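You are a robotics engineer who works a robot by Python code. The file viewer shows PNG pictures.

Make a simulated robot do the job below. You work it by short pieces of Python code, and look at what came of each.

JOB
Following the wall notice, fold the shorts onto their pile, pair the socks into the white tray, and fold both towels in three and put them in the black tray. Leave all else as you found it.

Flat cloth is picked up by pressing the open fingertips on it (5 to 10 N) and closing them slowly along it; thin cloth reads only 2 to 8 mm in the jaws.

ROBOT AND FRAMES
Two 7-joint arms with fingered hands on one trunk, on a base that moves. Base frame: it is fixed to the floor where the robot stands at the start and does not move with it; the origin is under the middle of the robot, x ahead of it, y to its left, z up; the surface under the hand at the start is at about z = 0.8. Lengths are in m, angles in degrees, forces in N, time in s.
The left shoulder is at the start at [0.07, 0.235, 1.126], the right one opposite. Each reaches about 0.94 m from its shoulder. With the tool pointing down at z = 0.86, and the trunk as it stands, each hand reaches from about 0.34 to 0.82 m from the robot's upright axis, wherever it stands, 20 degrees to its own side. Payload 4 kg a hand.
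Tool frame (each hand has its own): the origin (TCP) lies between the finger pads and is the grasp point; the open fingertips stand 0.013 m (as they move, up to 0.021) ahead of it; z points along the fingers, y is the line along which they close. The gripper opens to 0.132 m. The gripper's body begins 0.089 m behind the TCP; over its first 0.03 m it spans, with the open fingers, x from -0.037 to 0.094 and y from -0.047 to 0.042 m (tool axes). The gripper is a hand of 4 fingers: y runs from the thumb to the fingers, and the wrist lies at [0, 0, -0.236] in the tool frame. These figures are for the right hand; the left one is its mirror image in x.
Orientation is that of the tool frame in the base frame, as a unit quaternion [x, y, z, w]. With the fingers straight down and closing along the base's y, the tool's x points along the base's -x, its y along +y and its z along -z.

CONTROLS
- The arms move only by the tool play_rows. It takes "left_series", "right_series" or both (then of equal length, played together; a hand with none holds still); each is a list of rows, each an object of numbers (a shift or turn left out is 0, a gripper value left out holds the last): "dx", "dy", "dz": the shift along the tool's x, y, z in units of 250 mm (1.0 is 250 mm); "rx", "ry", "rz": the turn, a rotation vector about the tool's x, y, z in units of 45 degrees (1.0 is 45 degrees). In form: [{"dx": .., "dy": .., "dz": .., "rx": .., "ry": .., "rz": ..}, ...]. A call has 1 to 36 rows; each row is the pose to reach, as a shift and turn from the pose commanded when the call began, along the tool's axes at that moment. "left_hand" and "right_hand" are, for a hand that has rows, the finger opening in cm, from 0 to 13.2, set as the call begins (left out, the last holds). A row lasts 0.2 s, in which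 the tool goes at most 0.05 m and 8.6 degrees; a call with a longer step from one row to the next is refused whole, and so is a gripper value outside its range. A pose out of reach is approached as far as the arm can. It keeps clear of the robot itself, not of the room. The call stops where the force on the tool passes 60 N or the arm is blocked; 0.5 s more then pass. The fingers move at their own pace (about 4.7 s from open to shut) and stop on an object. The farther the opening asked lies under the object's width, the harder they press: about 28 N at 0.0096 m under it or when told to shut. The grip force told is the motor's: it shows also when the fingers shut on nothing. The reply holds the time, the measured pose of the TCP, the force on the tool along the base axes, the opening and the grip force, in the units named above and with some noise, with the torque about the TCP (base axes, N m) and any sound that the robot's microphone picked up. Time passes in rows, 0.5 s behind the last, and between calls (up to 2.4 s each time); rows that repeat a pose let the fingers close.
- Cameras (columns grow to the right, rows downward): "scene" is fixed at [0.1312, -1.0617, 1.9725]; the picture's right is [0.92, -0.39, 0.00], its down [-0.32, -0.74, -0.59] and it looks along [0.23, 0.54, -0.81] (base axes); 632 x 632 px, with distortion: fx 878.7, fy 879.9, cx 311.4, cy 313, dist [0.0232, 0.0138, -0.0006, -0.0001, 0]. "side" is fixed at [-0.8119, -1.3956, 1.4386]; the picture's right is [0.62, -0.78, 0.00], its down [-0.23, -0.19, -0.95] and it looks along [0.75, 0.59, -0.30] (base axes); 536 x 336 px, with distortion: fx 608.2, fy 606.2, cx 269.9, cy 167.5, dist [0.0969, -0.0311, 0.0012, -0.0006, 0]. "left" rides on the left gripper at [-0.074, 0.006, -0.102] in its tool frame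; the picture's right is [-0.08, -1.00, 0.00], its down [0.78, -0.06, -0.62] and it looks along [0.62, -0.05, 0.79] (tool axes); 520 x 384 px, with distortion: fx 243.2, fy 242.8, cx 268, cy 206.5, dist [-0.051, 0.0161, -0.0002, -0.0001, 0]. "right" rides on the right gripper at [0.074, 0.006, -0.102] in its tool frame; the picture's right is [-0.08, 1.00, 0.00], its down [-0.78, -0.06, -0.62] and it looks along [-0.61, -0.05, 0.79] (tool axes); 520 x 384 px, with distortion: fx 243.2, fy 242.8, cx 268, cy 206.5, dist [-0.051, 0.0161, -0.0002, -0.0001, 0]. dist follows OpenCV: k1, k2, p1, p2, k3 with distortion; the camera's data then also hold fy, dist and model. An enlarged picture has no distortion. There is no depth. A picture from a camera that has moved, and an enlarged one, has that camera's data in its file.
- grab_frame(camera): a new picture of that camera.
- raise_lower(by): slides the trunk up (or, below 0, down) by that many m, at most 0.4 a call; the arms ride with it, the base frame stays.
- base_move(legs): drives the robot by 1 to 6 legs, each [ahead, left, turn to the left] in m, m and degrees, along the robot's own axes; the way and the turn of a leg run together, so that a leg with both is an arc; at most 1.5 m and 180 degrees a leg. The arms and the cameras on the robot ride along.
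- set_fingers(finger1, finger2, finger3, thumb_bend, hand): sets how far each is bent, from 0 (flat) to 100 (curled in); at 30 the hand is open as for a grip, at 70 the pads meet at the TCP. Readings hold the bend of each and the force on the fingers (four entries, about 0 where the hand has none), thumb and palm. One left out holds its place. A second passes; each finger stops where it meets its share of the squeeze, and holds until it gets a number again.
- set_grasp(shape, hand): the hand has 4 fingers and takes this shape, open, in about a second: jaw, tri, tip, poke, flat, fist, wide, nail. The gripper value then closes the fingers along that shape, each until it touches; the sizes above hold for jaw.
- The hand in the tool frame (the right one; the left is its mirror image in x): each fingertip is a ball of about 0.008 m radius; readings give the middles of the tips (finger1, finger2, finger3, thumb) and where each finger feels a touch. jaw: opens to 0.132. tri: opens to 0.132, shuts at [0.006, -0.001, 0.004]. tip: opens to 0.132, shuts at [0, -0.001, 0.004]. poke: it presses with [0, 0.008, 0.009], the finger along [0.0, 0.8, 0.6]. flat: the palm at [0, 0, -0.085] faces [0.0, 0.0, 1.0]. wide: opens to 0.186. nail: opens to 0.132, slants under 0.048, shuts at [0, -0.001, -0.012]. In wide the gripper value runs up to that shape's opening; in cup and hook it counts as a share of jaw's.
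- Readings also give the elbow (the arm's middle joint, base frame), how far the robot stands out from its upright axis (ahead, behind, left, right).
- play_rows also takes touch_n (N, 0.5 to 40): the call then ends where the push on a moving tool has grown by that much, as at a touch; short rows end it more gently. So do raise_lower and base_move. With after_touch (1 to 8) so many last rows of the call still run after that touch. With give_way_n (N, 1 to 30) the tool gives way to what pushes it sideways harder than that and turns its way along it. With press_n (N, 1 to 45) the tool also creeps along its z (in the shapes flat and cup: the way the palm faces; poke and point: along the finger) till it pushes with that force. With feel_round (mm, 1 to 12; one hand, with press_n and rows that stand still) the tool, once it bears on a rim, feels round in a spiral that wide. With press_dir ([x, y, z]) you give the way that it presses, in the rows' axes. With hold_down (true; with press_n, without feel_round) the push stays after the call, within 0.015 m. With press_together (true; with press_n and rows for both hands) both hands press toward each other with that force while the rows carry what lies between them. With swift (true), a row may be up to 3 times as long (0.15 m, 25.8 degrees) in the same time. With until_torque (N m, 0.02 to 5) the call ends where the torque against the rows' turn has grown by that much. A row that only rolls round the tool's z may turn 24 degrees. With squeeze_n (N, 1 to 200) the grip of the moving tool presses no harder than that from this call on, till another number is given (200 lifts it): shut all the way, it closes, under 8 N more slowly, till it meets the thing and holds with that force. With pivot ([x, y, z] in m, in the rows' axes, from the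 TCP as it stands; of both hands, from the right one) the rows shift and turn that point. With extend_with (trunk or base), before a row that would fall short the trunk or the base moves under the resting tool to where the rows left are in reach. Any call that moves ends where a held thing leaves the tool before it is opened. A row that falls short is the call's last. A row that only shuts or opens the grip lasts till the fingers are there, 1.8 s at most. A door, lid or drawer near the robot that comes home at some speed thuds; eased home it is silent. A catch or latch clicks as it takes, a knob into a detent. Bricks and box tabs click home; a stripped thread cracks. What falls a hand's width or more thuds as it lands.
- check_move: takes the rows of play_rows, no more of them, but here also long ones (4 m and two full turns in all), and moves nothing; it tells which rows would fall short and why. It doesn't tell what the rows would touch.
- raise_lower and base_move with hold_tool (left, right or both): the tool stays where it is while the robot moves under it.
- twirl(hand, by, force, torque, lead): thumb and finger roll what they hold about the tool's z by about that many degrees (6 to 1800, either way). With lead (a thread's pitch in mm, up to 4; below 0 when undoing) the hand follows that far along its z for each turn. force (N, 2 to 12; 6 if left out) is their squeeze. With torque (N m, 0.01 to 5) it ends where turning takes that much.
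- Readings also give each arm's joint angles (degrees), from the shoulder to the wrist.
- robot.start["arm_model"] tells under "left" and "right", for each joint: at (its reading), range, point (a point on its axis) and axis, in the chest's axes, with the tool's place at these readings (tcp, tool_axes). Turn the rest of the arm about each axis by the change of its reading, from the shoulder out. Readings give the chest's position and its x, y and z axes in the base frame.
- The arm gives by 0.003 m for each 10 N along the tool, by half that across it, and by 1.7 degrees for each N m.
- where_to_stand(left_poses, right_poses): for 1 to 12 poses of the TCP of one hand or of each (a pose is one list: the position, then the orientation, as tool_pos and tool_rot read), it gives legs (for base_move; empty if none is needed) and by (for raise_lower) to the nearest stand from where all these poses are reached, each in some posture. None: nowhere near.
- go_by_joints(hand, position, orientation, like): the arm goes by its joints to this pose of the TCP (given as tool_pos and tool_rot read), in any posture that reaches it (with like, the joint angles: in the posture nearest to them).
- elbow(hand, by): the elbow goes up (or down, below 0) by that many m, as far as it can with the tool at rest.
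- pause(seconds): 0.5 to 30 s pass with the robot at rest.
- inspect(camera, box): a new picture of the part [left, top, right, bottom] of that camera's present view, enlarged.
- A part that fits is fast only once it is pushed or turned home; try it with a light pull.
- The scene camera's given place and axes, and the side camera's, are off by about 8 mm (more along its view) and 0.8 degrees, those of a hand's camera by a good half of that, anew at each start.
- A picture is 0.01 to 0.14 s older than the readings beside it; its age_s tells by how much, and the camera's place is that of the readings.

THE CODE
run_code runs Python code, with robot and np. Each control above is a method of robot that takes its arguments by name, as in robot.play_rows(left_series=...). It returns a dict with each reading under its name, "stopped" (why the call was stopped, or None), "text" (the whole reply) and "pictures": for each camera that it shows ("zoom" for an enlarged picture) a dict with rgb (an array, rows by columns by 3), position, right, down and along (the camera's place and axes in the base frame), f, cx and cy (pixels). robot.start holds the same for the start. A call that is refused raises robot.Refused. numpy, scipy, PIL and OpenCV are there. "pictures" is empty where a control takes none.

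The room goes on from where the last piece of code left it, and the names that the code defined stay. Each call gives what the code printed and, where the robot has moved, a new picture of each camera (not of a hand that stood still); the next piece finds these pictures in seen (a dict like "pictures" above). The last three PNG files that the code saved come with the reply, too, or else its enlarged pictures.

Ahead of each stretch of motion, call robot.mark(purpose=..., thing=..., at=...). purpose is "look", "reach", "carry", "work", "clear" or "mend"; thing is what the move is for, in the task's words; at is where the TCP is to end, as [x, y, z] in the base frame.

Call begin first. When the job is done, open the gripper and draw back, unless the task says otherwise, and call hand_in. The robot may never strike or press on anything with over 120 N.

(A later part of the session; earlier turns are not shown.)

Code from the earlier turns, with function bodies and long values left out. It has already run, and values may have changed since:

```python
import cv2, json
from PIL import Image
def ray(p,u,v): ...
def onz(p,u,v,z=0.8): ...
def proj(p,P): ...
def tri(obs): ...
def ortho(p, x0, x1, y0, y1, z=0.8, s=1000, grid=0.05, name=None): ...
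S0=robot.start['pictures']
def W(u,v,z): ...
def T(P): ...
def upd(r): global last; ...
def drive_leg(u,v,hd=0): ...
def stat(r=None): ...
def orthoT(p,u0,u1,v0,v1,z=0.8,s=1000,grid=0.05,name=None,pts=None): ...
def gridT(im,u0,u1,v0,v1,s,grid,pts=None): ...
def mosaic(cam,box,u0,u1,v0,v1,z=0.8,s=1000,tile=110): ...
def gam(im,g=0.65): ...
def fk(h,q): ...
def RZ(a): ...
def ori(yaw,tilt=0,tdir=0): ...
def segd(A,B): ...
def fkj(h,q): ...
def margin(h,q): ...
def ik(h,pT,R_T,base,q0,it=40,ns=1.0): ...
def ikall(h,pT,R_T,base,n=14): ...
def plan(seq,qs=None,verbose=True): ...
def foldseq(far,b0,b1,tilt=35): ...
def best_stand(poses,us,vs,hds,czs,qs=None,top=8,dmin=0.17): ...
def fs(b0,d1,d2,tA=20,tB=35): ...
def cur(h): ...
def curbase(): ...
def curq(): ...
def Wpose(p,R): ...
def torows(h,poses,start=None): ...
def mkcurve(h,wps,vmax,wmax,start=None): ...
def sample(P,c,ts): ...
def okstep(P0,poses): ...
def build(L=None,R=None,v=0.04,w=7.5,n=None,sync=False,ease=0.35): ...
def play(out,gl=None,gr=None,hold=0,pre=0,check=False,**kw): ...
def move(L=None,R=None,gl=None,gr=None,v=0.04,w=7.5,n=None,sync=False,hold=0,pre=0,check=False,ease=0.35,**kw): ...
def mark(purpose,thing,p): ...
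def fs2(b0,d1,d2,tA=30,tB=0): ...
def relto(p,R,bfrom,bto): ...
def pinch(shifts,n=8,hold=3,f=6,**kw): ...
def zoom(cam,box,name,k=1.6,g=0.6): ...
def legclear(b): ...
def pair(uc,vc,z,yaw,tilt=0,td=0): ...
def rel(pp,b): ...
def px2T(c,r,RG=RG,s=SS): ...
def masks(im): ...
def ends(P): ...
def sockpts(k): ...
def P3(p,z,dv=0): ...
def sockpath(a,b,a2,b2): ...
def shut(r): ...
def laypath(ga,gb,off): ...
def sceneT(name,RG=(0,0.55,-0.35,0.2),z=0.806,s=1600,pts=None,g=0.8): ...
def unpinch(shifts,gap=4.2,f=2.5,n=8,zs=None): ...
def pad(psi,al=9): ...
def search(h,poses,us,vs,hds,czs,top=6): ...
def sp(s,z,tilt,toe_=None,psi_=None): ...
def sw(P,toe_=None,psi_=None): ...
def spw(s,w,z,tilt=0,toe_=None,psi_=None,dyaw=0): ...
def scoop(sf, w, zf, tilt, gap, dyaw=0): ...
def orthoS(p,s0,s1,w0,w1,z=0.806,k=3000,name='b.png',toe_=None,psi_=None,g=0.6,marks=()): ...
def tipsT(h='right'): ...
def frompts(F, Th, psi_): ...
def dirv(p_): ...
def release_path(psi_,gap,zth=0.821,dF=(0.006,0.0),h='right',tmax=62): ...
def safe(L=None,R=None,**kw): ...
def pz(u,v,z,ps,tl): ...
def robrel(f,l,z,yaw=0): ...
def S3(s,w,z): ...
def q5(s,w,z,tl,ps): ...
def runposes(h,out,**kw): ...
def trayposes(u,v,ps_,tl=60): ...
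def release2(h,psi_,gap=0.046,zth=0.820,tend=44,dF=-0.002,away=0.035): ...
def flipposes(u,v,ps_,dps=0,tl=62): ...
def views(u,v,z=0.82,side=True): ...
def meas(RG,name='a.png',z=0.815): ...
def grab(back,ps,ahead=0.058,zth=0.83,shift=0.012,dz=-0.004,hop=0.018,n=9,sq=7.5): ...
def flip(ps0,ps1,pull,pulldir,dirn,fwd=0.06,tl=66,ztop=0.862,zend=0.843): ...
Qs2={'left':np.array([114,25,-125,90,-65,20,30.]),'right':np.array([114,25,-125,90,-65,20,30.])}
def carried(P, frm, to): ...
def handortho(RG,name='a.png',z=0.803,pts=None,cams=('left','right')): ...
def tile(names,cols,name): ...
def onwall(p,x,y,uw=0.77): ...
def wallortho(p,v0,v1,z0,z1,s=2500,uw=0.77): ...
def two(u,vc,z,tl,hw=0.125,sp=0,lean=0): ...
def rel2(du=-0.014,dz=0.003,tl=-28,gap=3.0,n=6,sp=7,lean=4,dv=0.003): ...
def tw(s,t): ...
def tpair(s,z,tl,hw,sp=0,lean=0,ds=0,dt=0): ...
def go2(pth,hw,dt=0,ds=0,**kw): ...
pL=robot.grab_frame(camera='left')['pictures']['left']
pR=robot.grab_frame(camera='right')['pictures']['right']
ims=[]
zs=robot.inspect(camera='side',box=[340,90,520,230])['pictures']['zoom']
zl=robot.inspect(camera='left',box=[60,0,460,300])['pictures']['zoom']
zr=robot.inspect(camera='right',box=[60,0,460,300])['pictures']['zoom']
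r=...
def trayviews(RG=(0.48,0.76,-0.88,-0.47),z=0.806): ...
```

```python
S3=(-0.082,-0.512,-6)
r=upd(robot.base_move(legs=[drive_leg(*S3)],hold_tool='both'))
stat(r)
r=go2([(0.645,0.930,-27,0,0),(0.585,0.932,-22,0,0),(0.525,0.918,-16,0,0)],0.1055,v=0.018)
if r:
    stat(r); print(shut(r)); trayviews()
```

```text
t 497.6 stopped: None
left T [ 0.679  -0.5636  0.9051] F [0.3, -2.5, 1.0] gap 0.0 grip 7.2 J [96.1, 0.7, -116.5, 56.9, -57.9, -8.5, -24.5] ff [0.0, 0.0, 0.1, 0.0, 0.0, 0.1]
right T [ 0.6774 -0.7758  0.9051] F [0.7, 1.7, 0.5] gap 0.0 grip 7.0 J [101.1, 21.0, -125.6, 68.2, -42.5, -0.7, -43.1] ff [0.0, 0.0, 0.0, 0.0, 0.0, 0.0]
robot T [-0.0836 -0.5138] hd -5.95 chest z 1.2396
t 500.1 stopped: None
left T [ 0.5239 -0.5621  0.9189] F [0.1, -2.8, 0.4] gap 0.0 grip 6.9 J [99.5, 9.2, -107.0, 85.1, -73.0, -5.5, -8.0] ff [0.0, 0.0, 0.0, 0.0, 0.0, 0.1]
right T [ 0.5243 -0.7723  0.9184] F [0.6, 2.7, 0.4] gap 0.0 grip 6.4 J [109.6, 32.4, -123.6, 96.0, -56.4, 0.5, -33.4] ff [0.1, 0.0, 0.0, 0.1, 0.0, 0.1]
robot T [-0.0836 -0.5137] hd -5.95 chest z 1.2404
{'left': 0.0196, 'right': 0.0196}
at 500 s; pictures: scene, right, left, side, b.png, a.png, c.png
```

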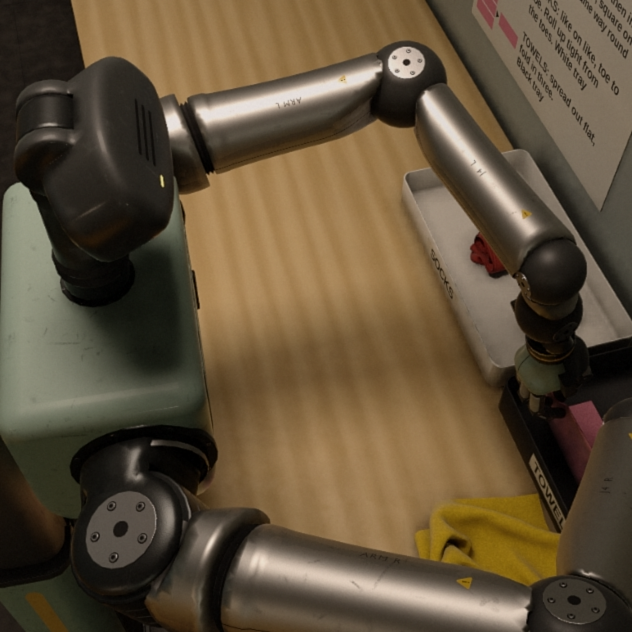

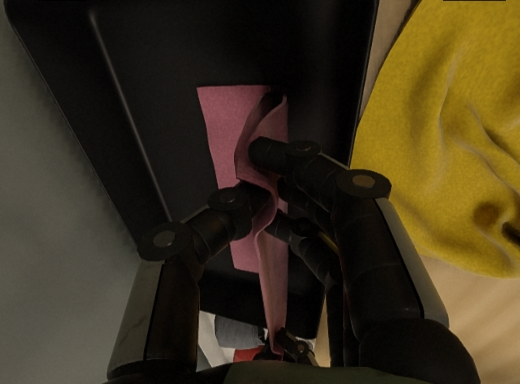

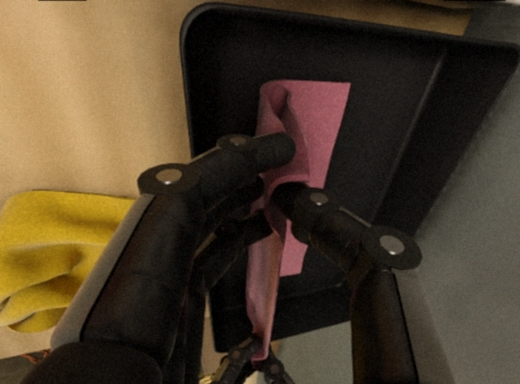

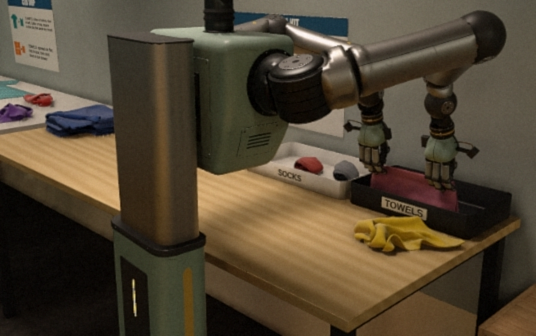

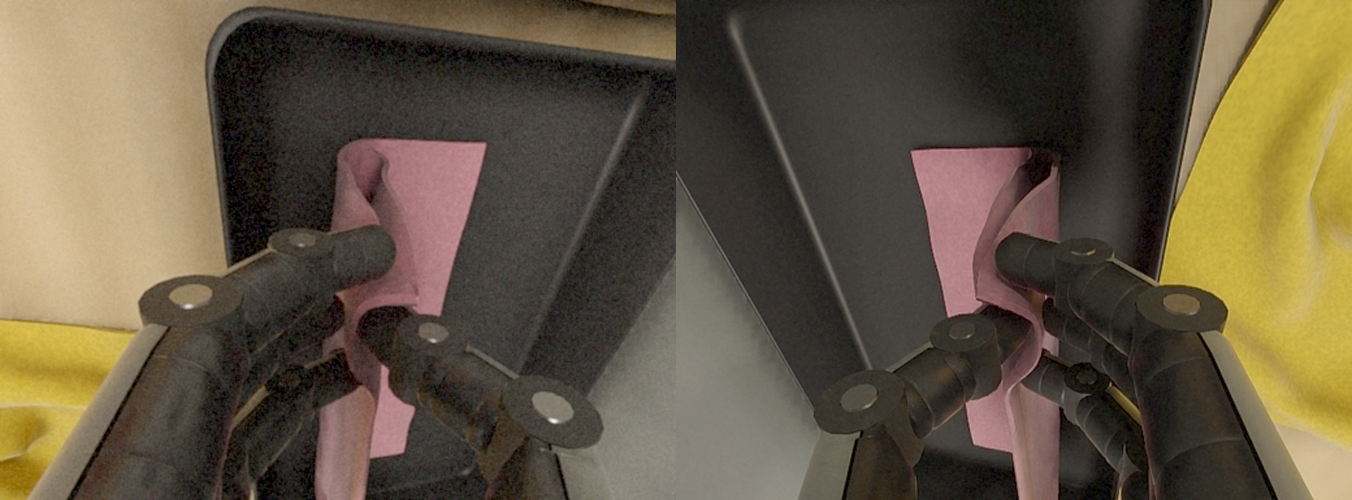

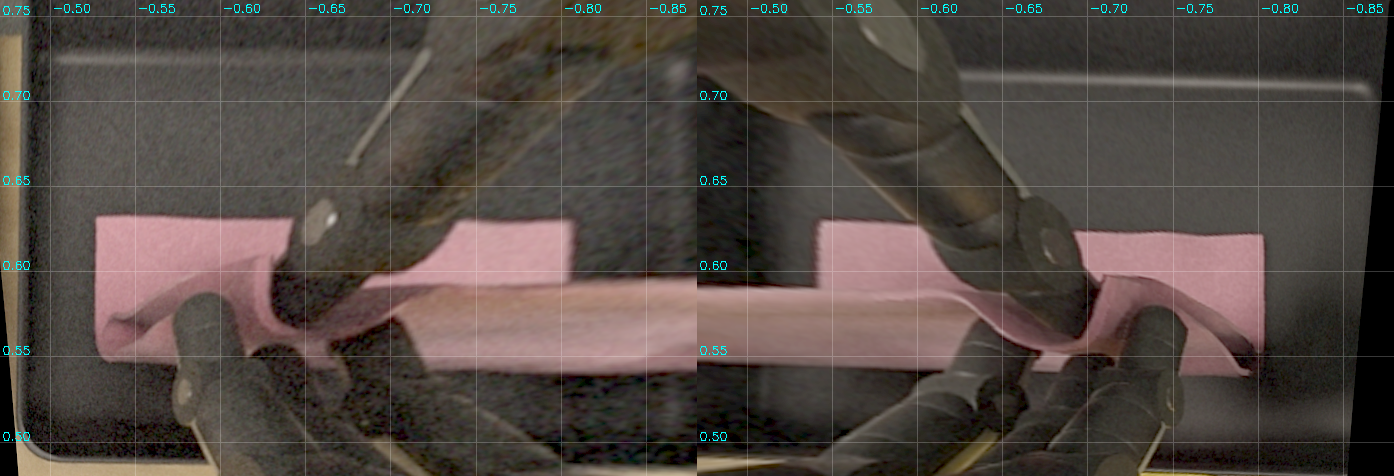

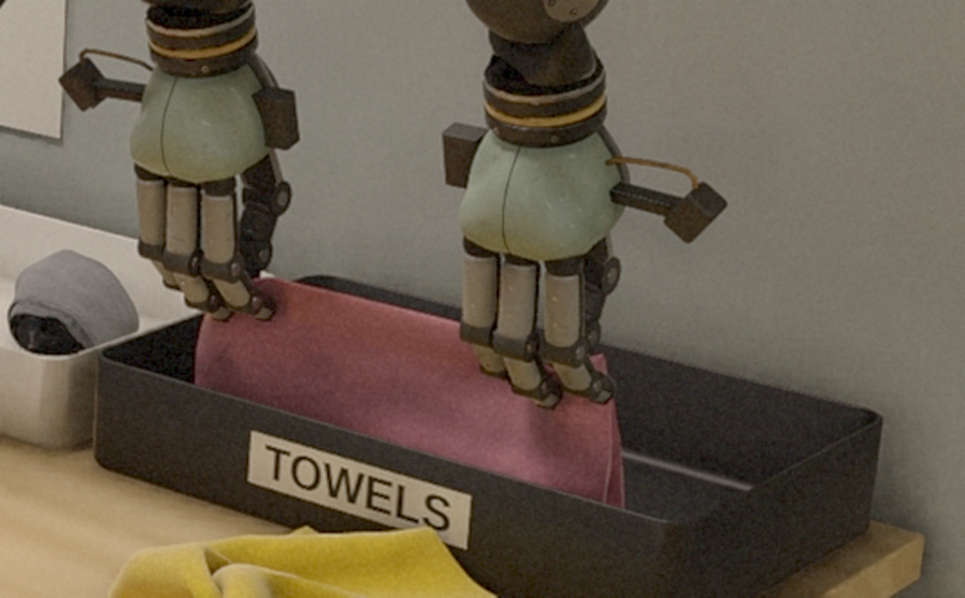

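```python
TW=dict(o=np.array([0.0,-0.667]),a=-1.5); TW['o']=np.array([0.55,-0.667])-0.55*dirv(-1.5)[:2]
mark('work','pink towel',np.array([0.61,-0.667,0.84]))
r=go2([(0.521,0.915,2,0,0),(0.524,0.908,8,0,0),(0.542,0.901,8,0,0),(0.573,0.885,4,0,0),(0.599,0.862,-1,0,0),(0.609,0.840,-4,0,0)],0.1055,v=0.016,w=6)
if r:
    stat(r); print(shut(r)); trayviews()
```

```text
t 503.0 stopped: None
left T [ 0.6143 -0.5635  0.8393] F [0.2, -1.5, 0.4] gap 0.0 grip 7.5 J [89.6, -13.3, -132.6, 28.6, -62.9, 32.6, -33.4] ff [0.1, 0.0, 0.0, 0.1, 0.0, 0.0]
right T [ 0.6074 -0.7744  0.839 ] F [0.2, 1.9, 0.5] gap 0.0 grip 7.1 J [92.5, 8.7, -125.9, 42.9, -62.3, 24.7, -53.5] ff [0.1, 0.1, 0.1, 0.0, 0.0, 0.0]
robot T [-0.0836 -0.5137] hd -5.95 chest z 1.2395
{'left': 0.0198, 'right': 0.0199}
at 503 s; pictures: scene, right, left, side, b.png, a.png, c.png
```

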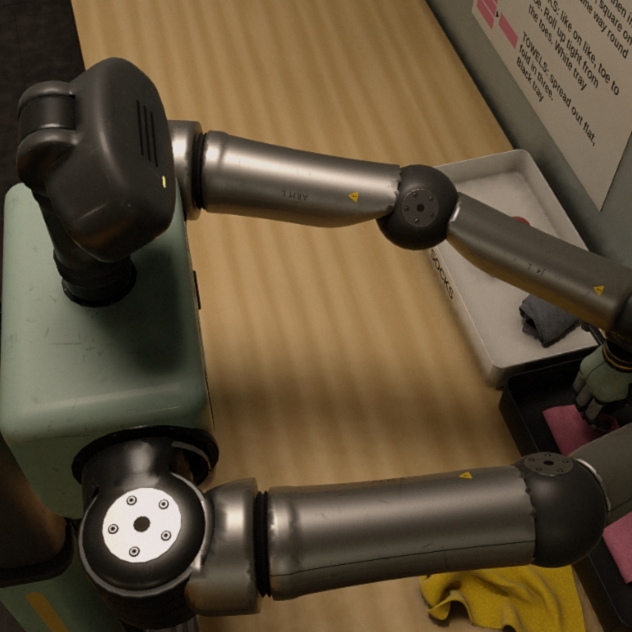

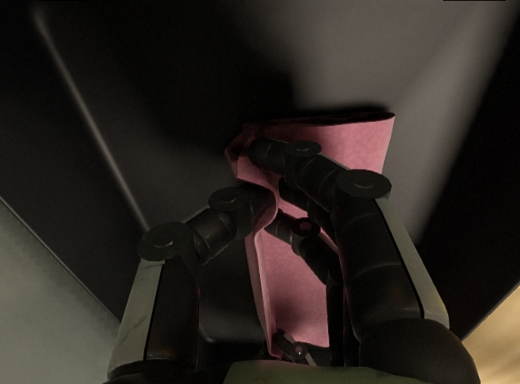

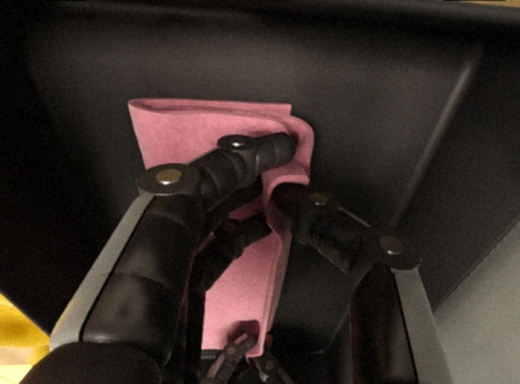

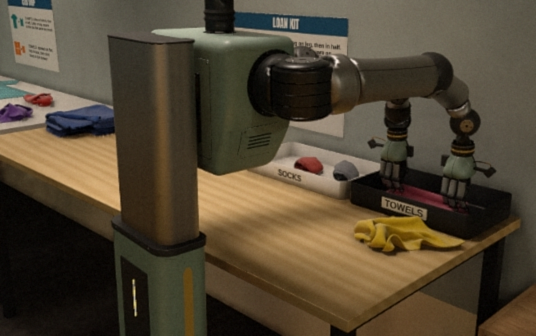

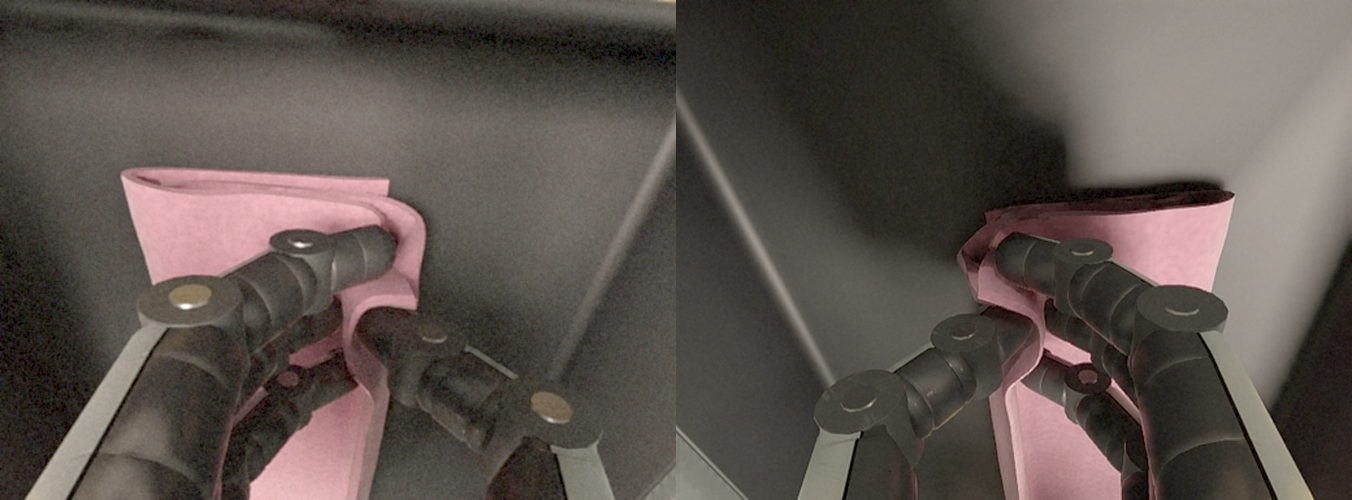

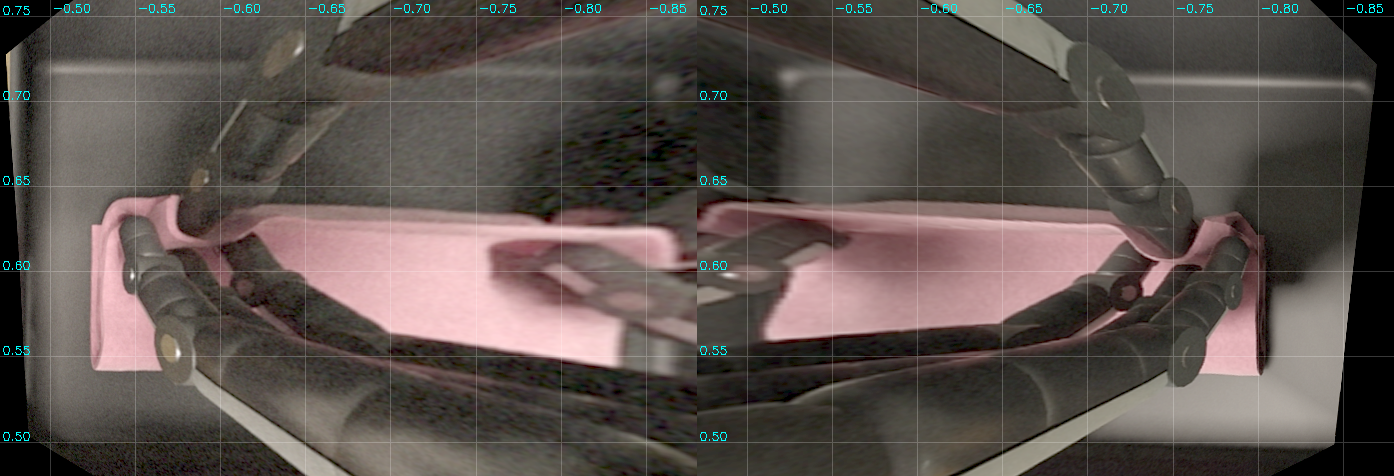

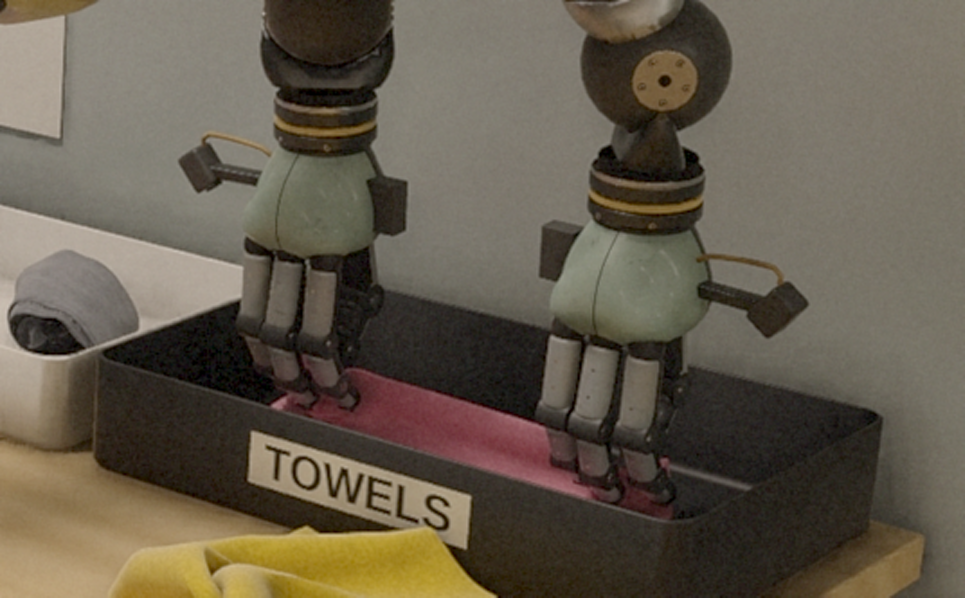

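```python
r=go2([(0.597,0.856,-2,0,0),(0.570,0.868,2,0,0),(0.553,0.868,5,0,0),(0.570,0.855,4,0,0),(0.588,0.840,2,0,0)],0.1055,v=0.012,w=5)
if r:
    stat(r); print(shut(r)); trayviews()
```

```text
t 505.7 stopped: None
left T [ 0.5909 -0.5628  0.8394] F [-0.2, -1.2, 0.2] gap 0.0 grip 6.9 J [88.6, -16.7, -140.7, 23.8, -64.0, 45.6, -34.2] ff [0.1, 0.0, 0.0, 0.1, 0.1, 0.1]
right T [ 0.586  -0.7732  0.8409] F [0.3, 1.7, 0.6] gap 0.0 grip 6.9 J [92.1, 5.8, -128.8, 38.4, -66.9, 31.7, -56.7] ff [0.1, 0.0, 0.0, 0.0, 0.0, 0.0]
robot T [-0.0836 -0.5138] hd -5.95 chest z 1.2395
{'left': 0.0199, 'right': 0.0199}
at 506 s; pictures: scene, right, left, side, b.png, a.png, c.png
```

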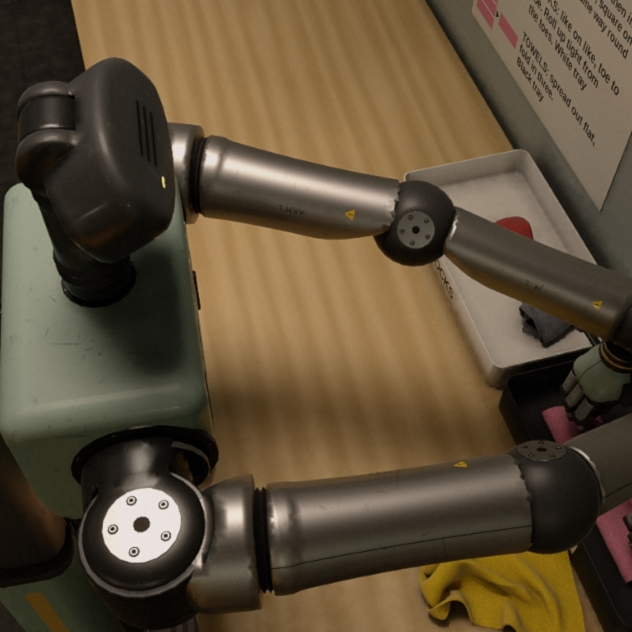

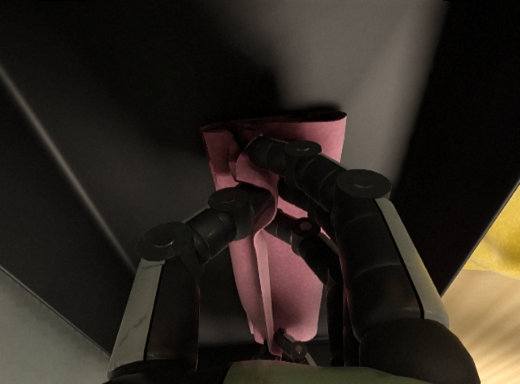

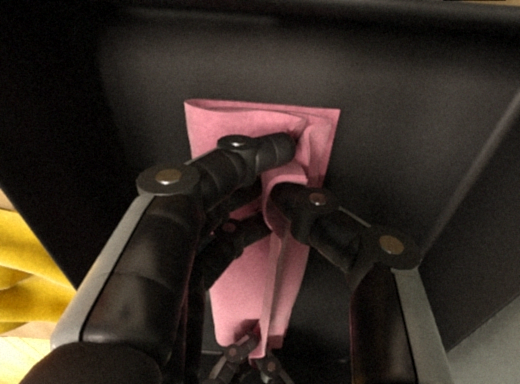

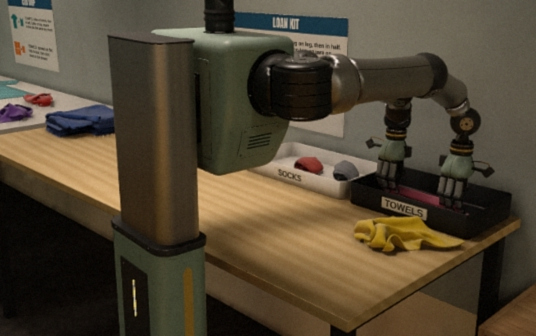

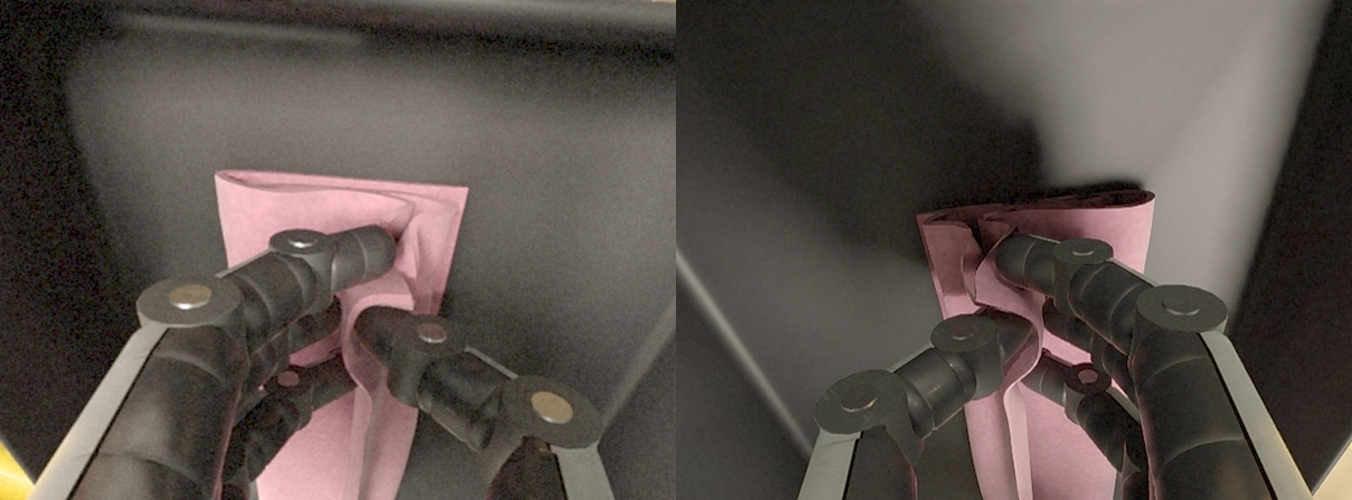

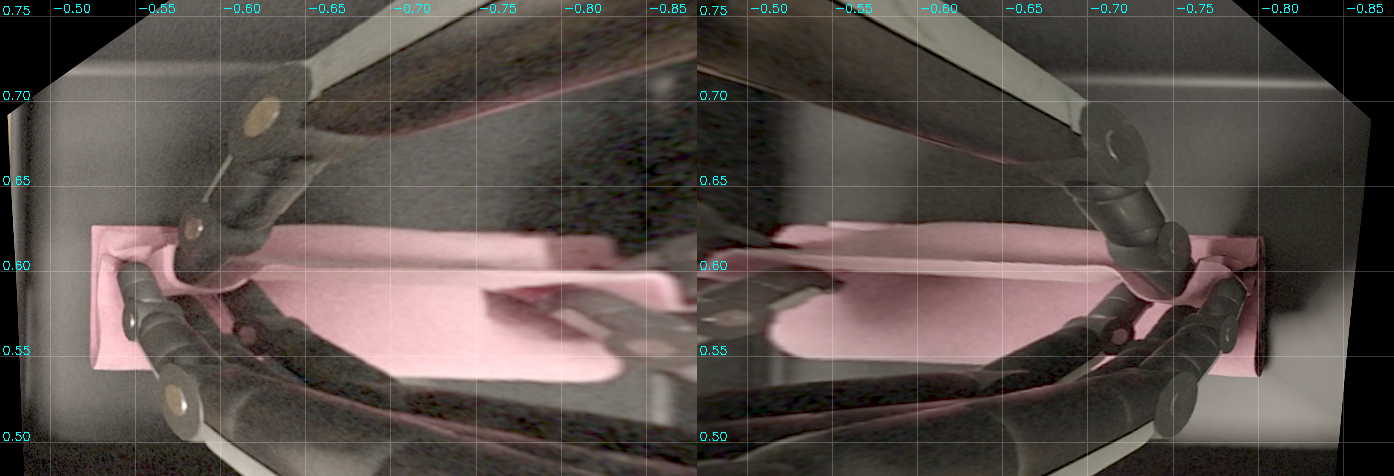

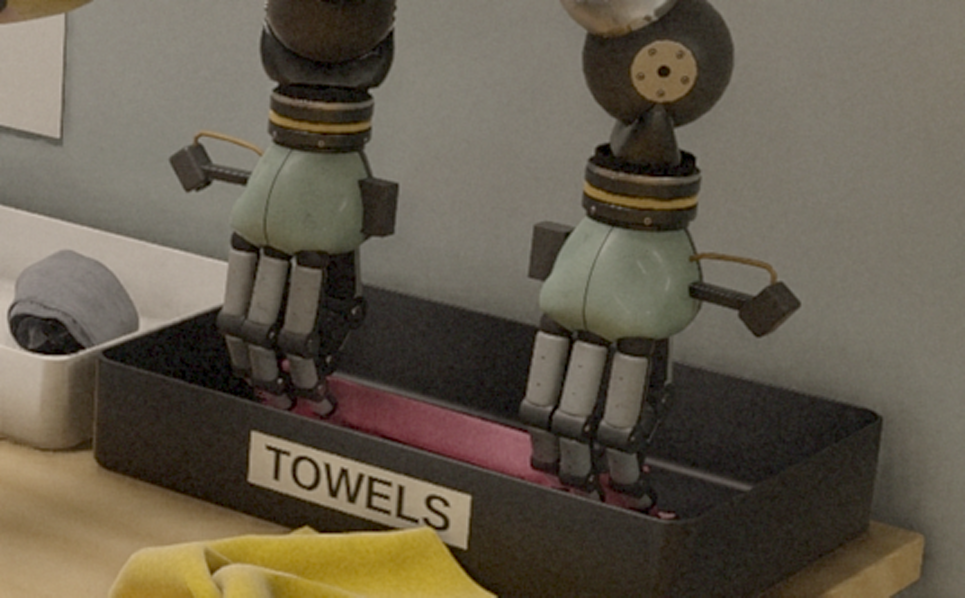

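```python
r=go2([(0.600,0.845,-2,0,0),(0.611,0.842,-6,0,0)],0.1055,v=0.012,w=5)
mark('clear','pink towel',np.array([0.645,-0.667,0.88]))
if r: r=go2([(0.620,0.843,-9,0,0),(0.634,0.846,-13,0,0),(0.644,0.856,-16,0,0),(0.640,0.885,-16,0,0),(0.625,0.92,-14,0,0)],0.1065,v=0.009,w=5,gl=3.4,gr=3.4)
if r:
    stat(r); trayviews(z=0.812)
```

```text
t 509.5 stopped: None
left T [ 0.6266 -0.562   0.92  ] F [0.2, 0.1, 0.5] gap 0.034 grip 0.0 J [99.5, -0.9, -116.2, 53.8, -66.6, 10.0, -27.3] ff [0.1, 0.0, 0.1, 0.0, 0.1, 0.1]
right T [ 0.6212 -0.7764  0.9198] F [0.4, 0.0, 0.3] gap 0.0328 grip 0.0 J [101.3, 20.5, -117.6, 64.4, -61.4, 9.8, -47.1] ff [0.1, 0.1, 0.0, 0.0, 0.1, 0.0]
robot T [-0.0836 -0.5137] hd -5.95 chest z 1.2393
at 509 s; pictures: scene, right, left, side, b.png, a.png, c.png
```

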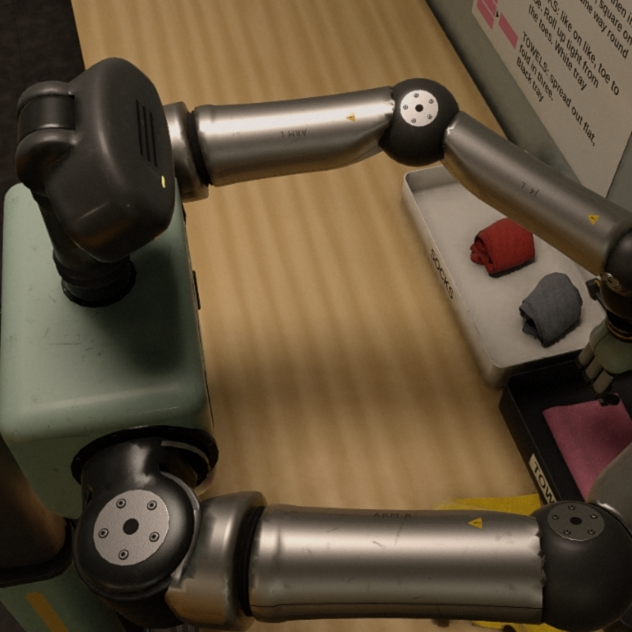

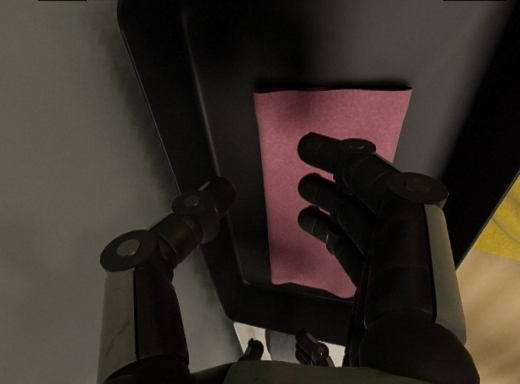

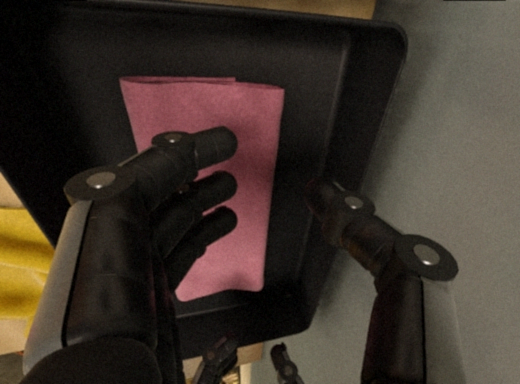

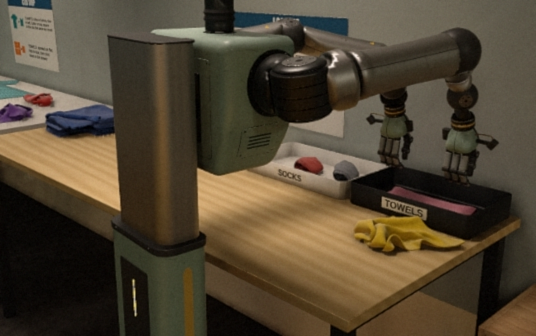

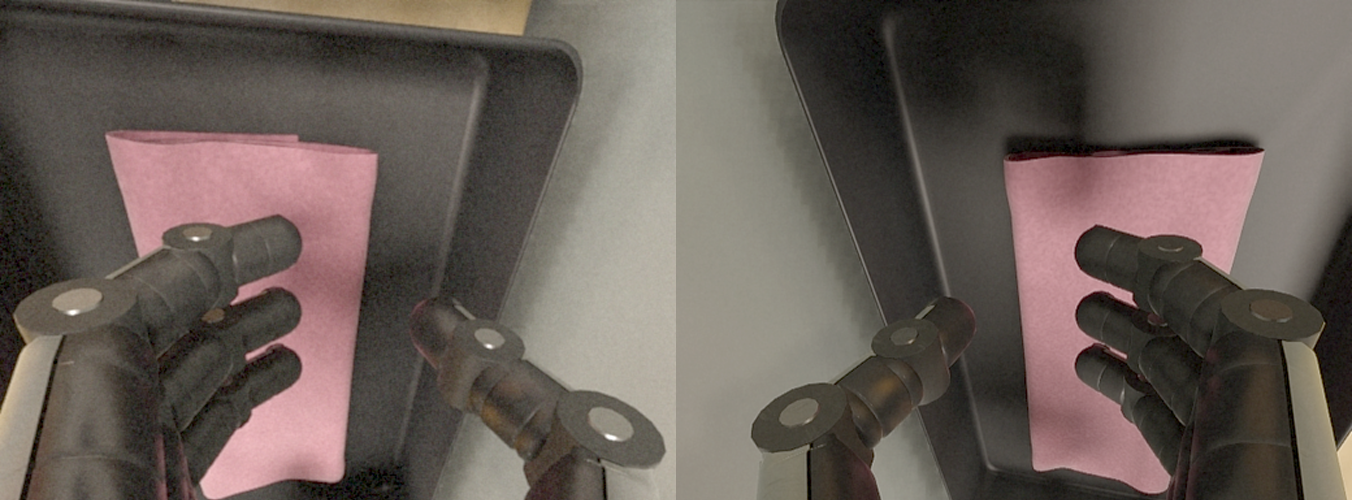

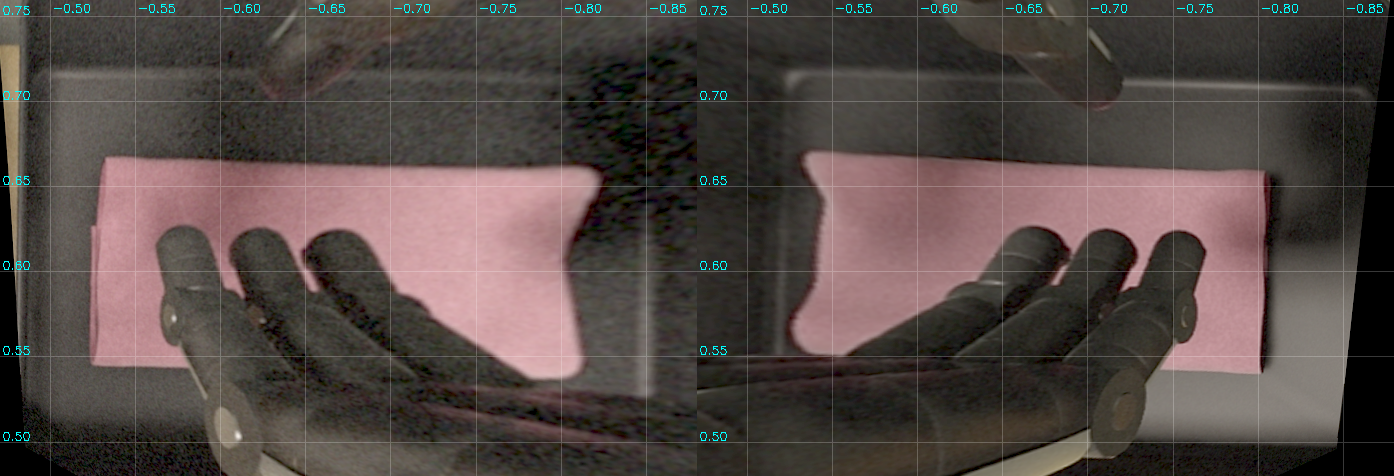

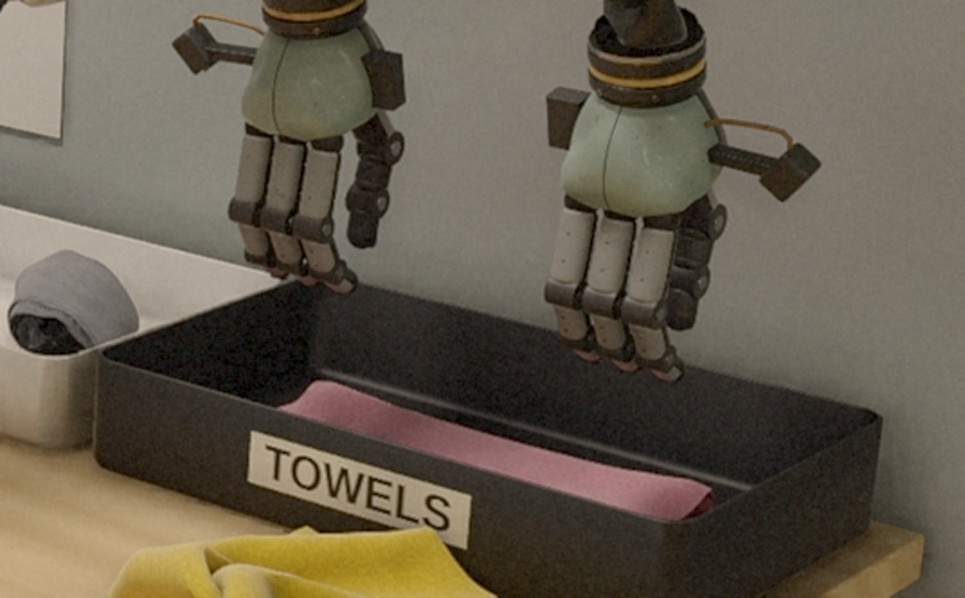

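```python
mark('mend','pink towel',np.array([0.583,-0.667,0.825]))
r=go2([(0.617,0.86,-9,0,0),(0.614,0.830,-7,0,0)],0.097,v=0.025)
r=play({h:[cur(h)]*4 for h in('left','right')},press_n=1.8)
stat(r); print(tipsT('left'),tipsT('right'))
d=dirv(TW['a'])
r=play({h:[(cur(h)[0]-d*0.02*(i+1)/5,cur(h)[1]) for i in range(5)] for h in('left','right')},press_n=1.5)
stat(r); print(tipsT('left'),tipsT('right')); trayviews(z=0.812)
```

```text
t 512.7 stopped: None
left T [ 0.6161 -0.572   0.8284] F [0.3, -0.3, 0.2] gap 0.034 grip 0.1 J [87.7, -12.2, -125.1, 29.3, -64.3, 22.7, -35.7] ff [0.1, 0.0, 0.1, 0.0, 0.0, 0.1]
right T [ 0.611  -0.7655  0.8292] F [0.0, 0.4, 1.5] gap 0.0332 grip 0.1 J [91.3, 10.9, -121.7, 47.1, -60.8, 17.4, -52.2] ff [0.0, 0.1, 0.1, 0.0, 0.1, 0.1]
robot T [-0.0836 -0.5137] hd -5.95 chest z 1.2393
(array([ 0.59297068, -0.57180776,  0.82005075]), array([ 0.64355233, -0.57256983,  0.8273942 ])) (array([ 0.5872613 , -0.76390669,  0.82054499]), array([ 0.63801377, -0.76707222,  0.82848073]))
t 514.1 stopped: None
left T [ 0.5952 -0.5711  0.8268] F [0.6, -0.3, 1.0] gap 0.034 grip 0.1 J [89.4, -5.9, -118.6, 43.2, -64.9, 13.8, -31.2] ff [0.1, 0.0, 0.1, 0.0, 0.0, 0.0]
right T [ 0.5907 -0.7647  0.8283] F [0.7, 0.2, 2.1] gap 0.0332 grip 0.0 J [92.4, 15.5, -119.5, 56.6, -61.0, 12.6, -49.0] ff [0.1, 0.0, 0.0, 0.0, 0.1, 0.0]
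robot T [-0.0836 -0.5137] hd -5.95 chest z 1.2393
(array([ 0.57206899, -0.57087967,  0.81838545]), array([ 0.62262973, -0.5716419 ,  0.82587149])) (array([ 0.56697866, -0.76311207,  0.81957831]), array([ 0.61770858, -0.76627782,  0.82765686]))
at 514 s; pictures: scene, right, left, side, b.png, a.png, c.png
```

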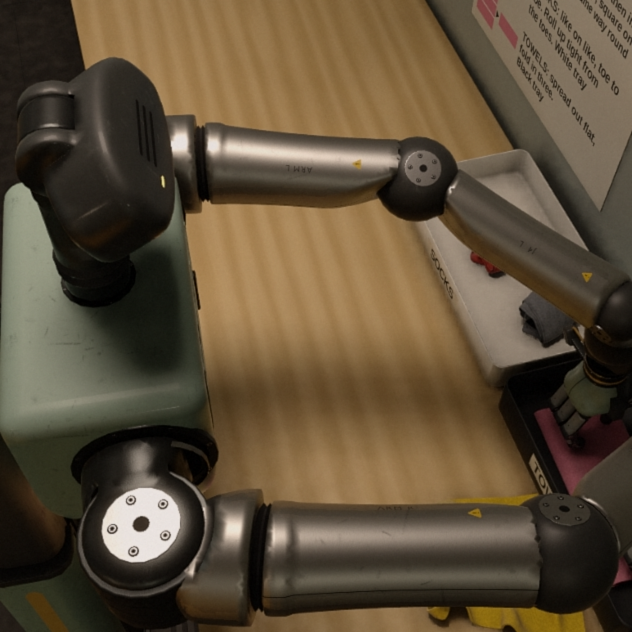

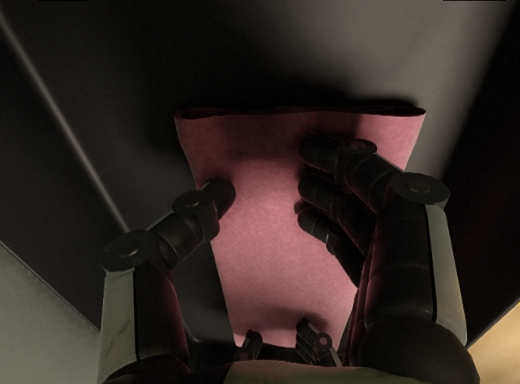

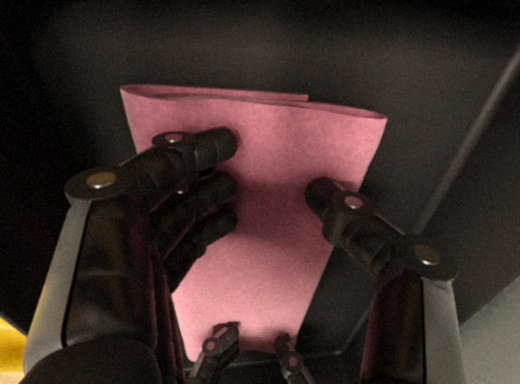

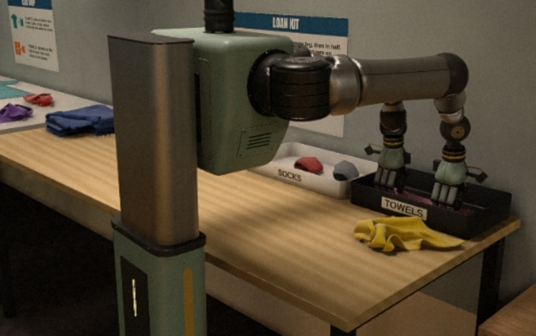

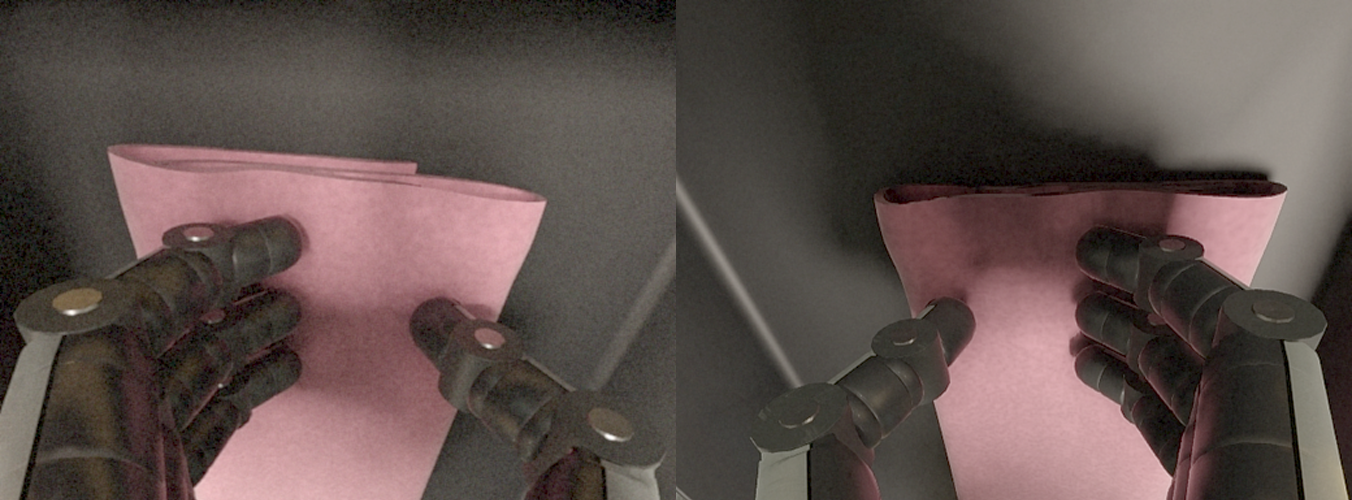

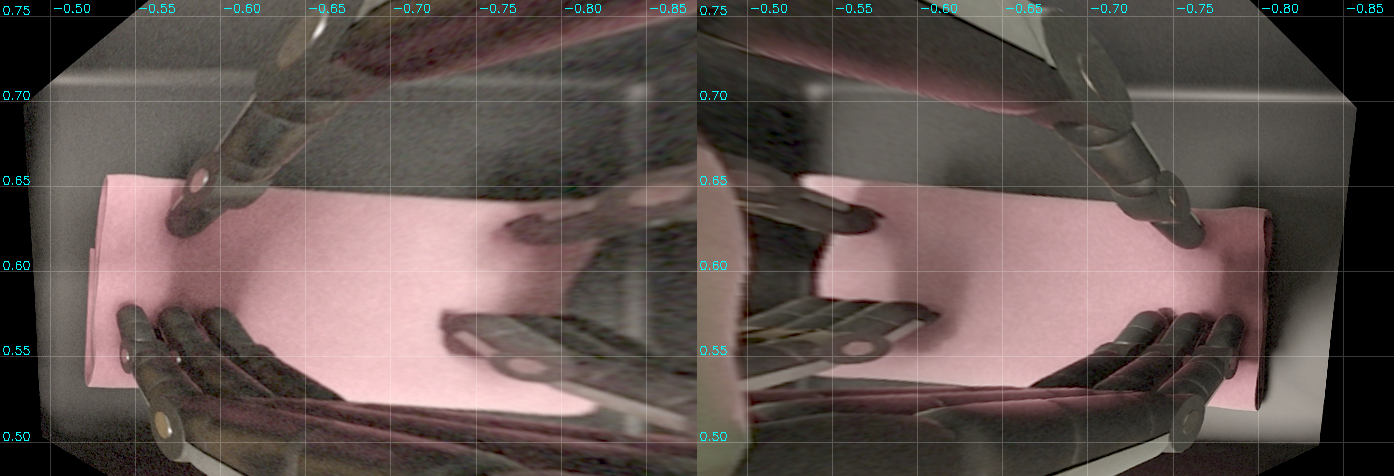

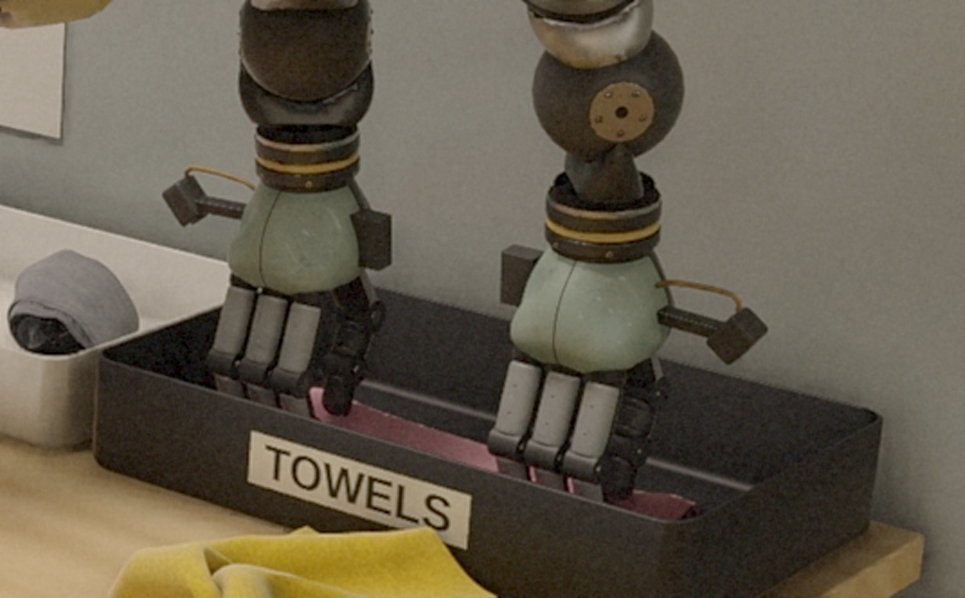

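```python
ps_=[robot.grab_frame(camera=c)['pictures'][c]['rgb'] for c in ('scene','side')]
Image.fromarray(ps_[0]).save('a.png'); Image.fromarray(cv2.resize(ps_[1],None,fx=2,fy=2,interpolation=cv2.INTER_CUBIC)).save('b.png')
Image.fromarray(np.hstack([robot.grab_frame(camera=c)['pictures'][c]['rgb'] for c in ('left','right')])).save('c.png')
```

```text
at 514 s; pictures: a.png, b.png, c.png
```

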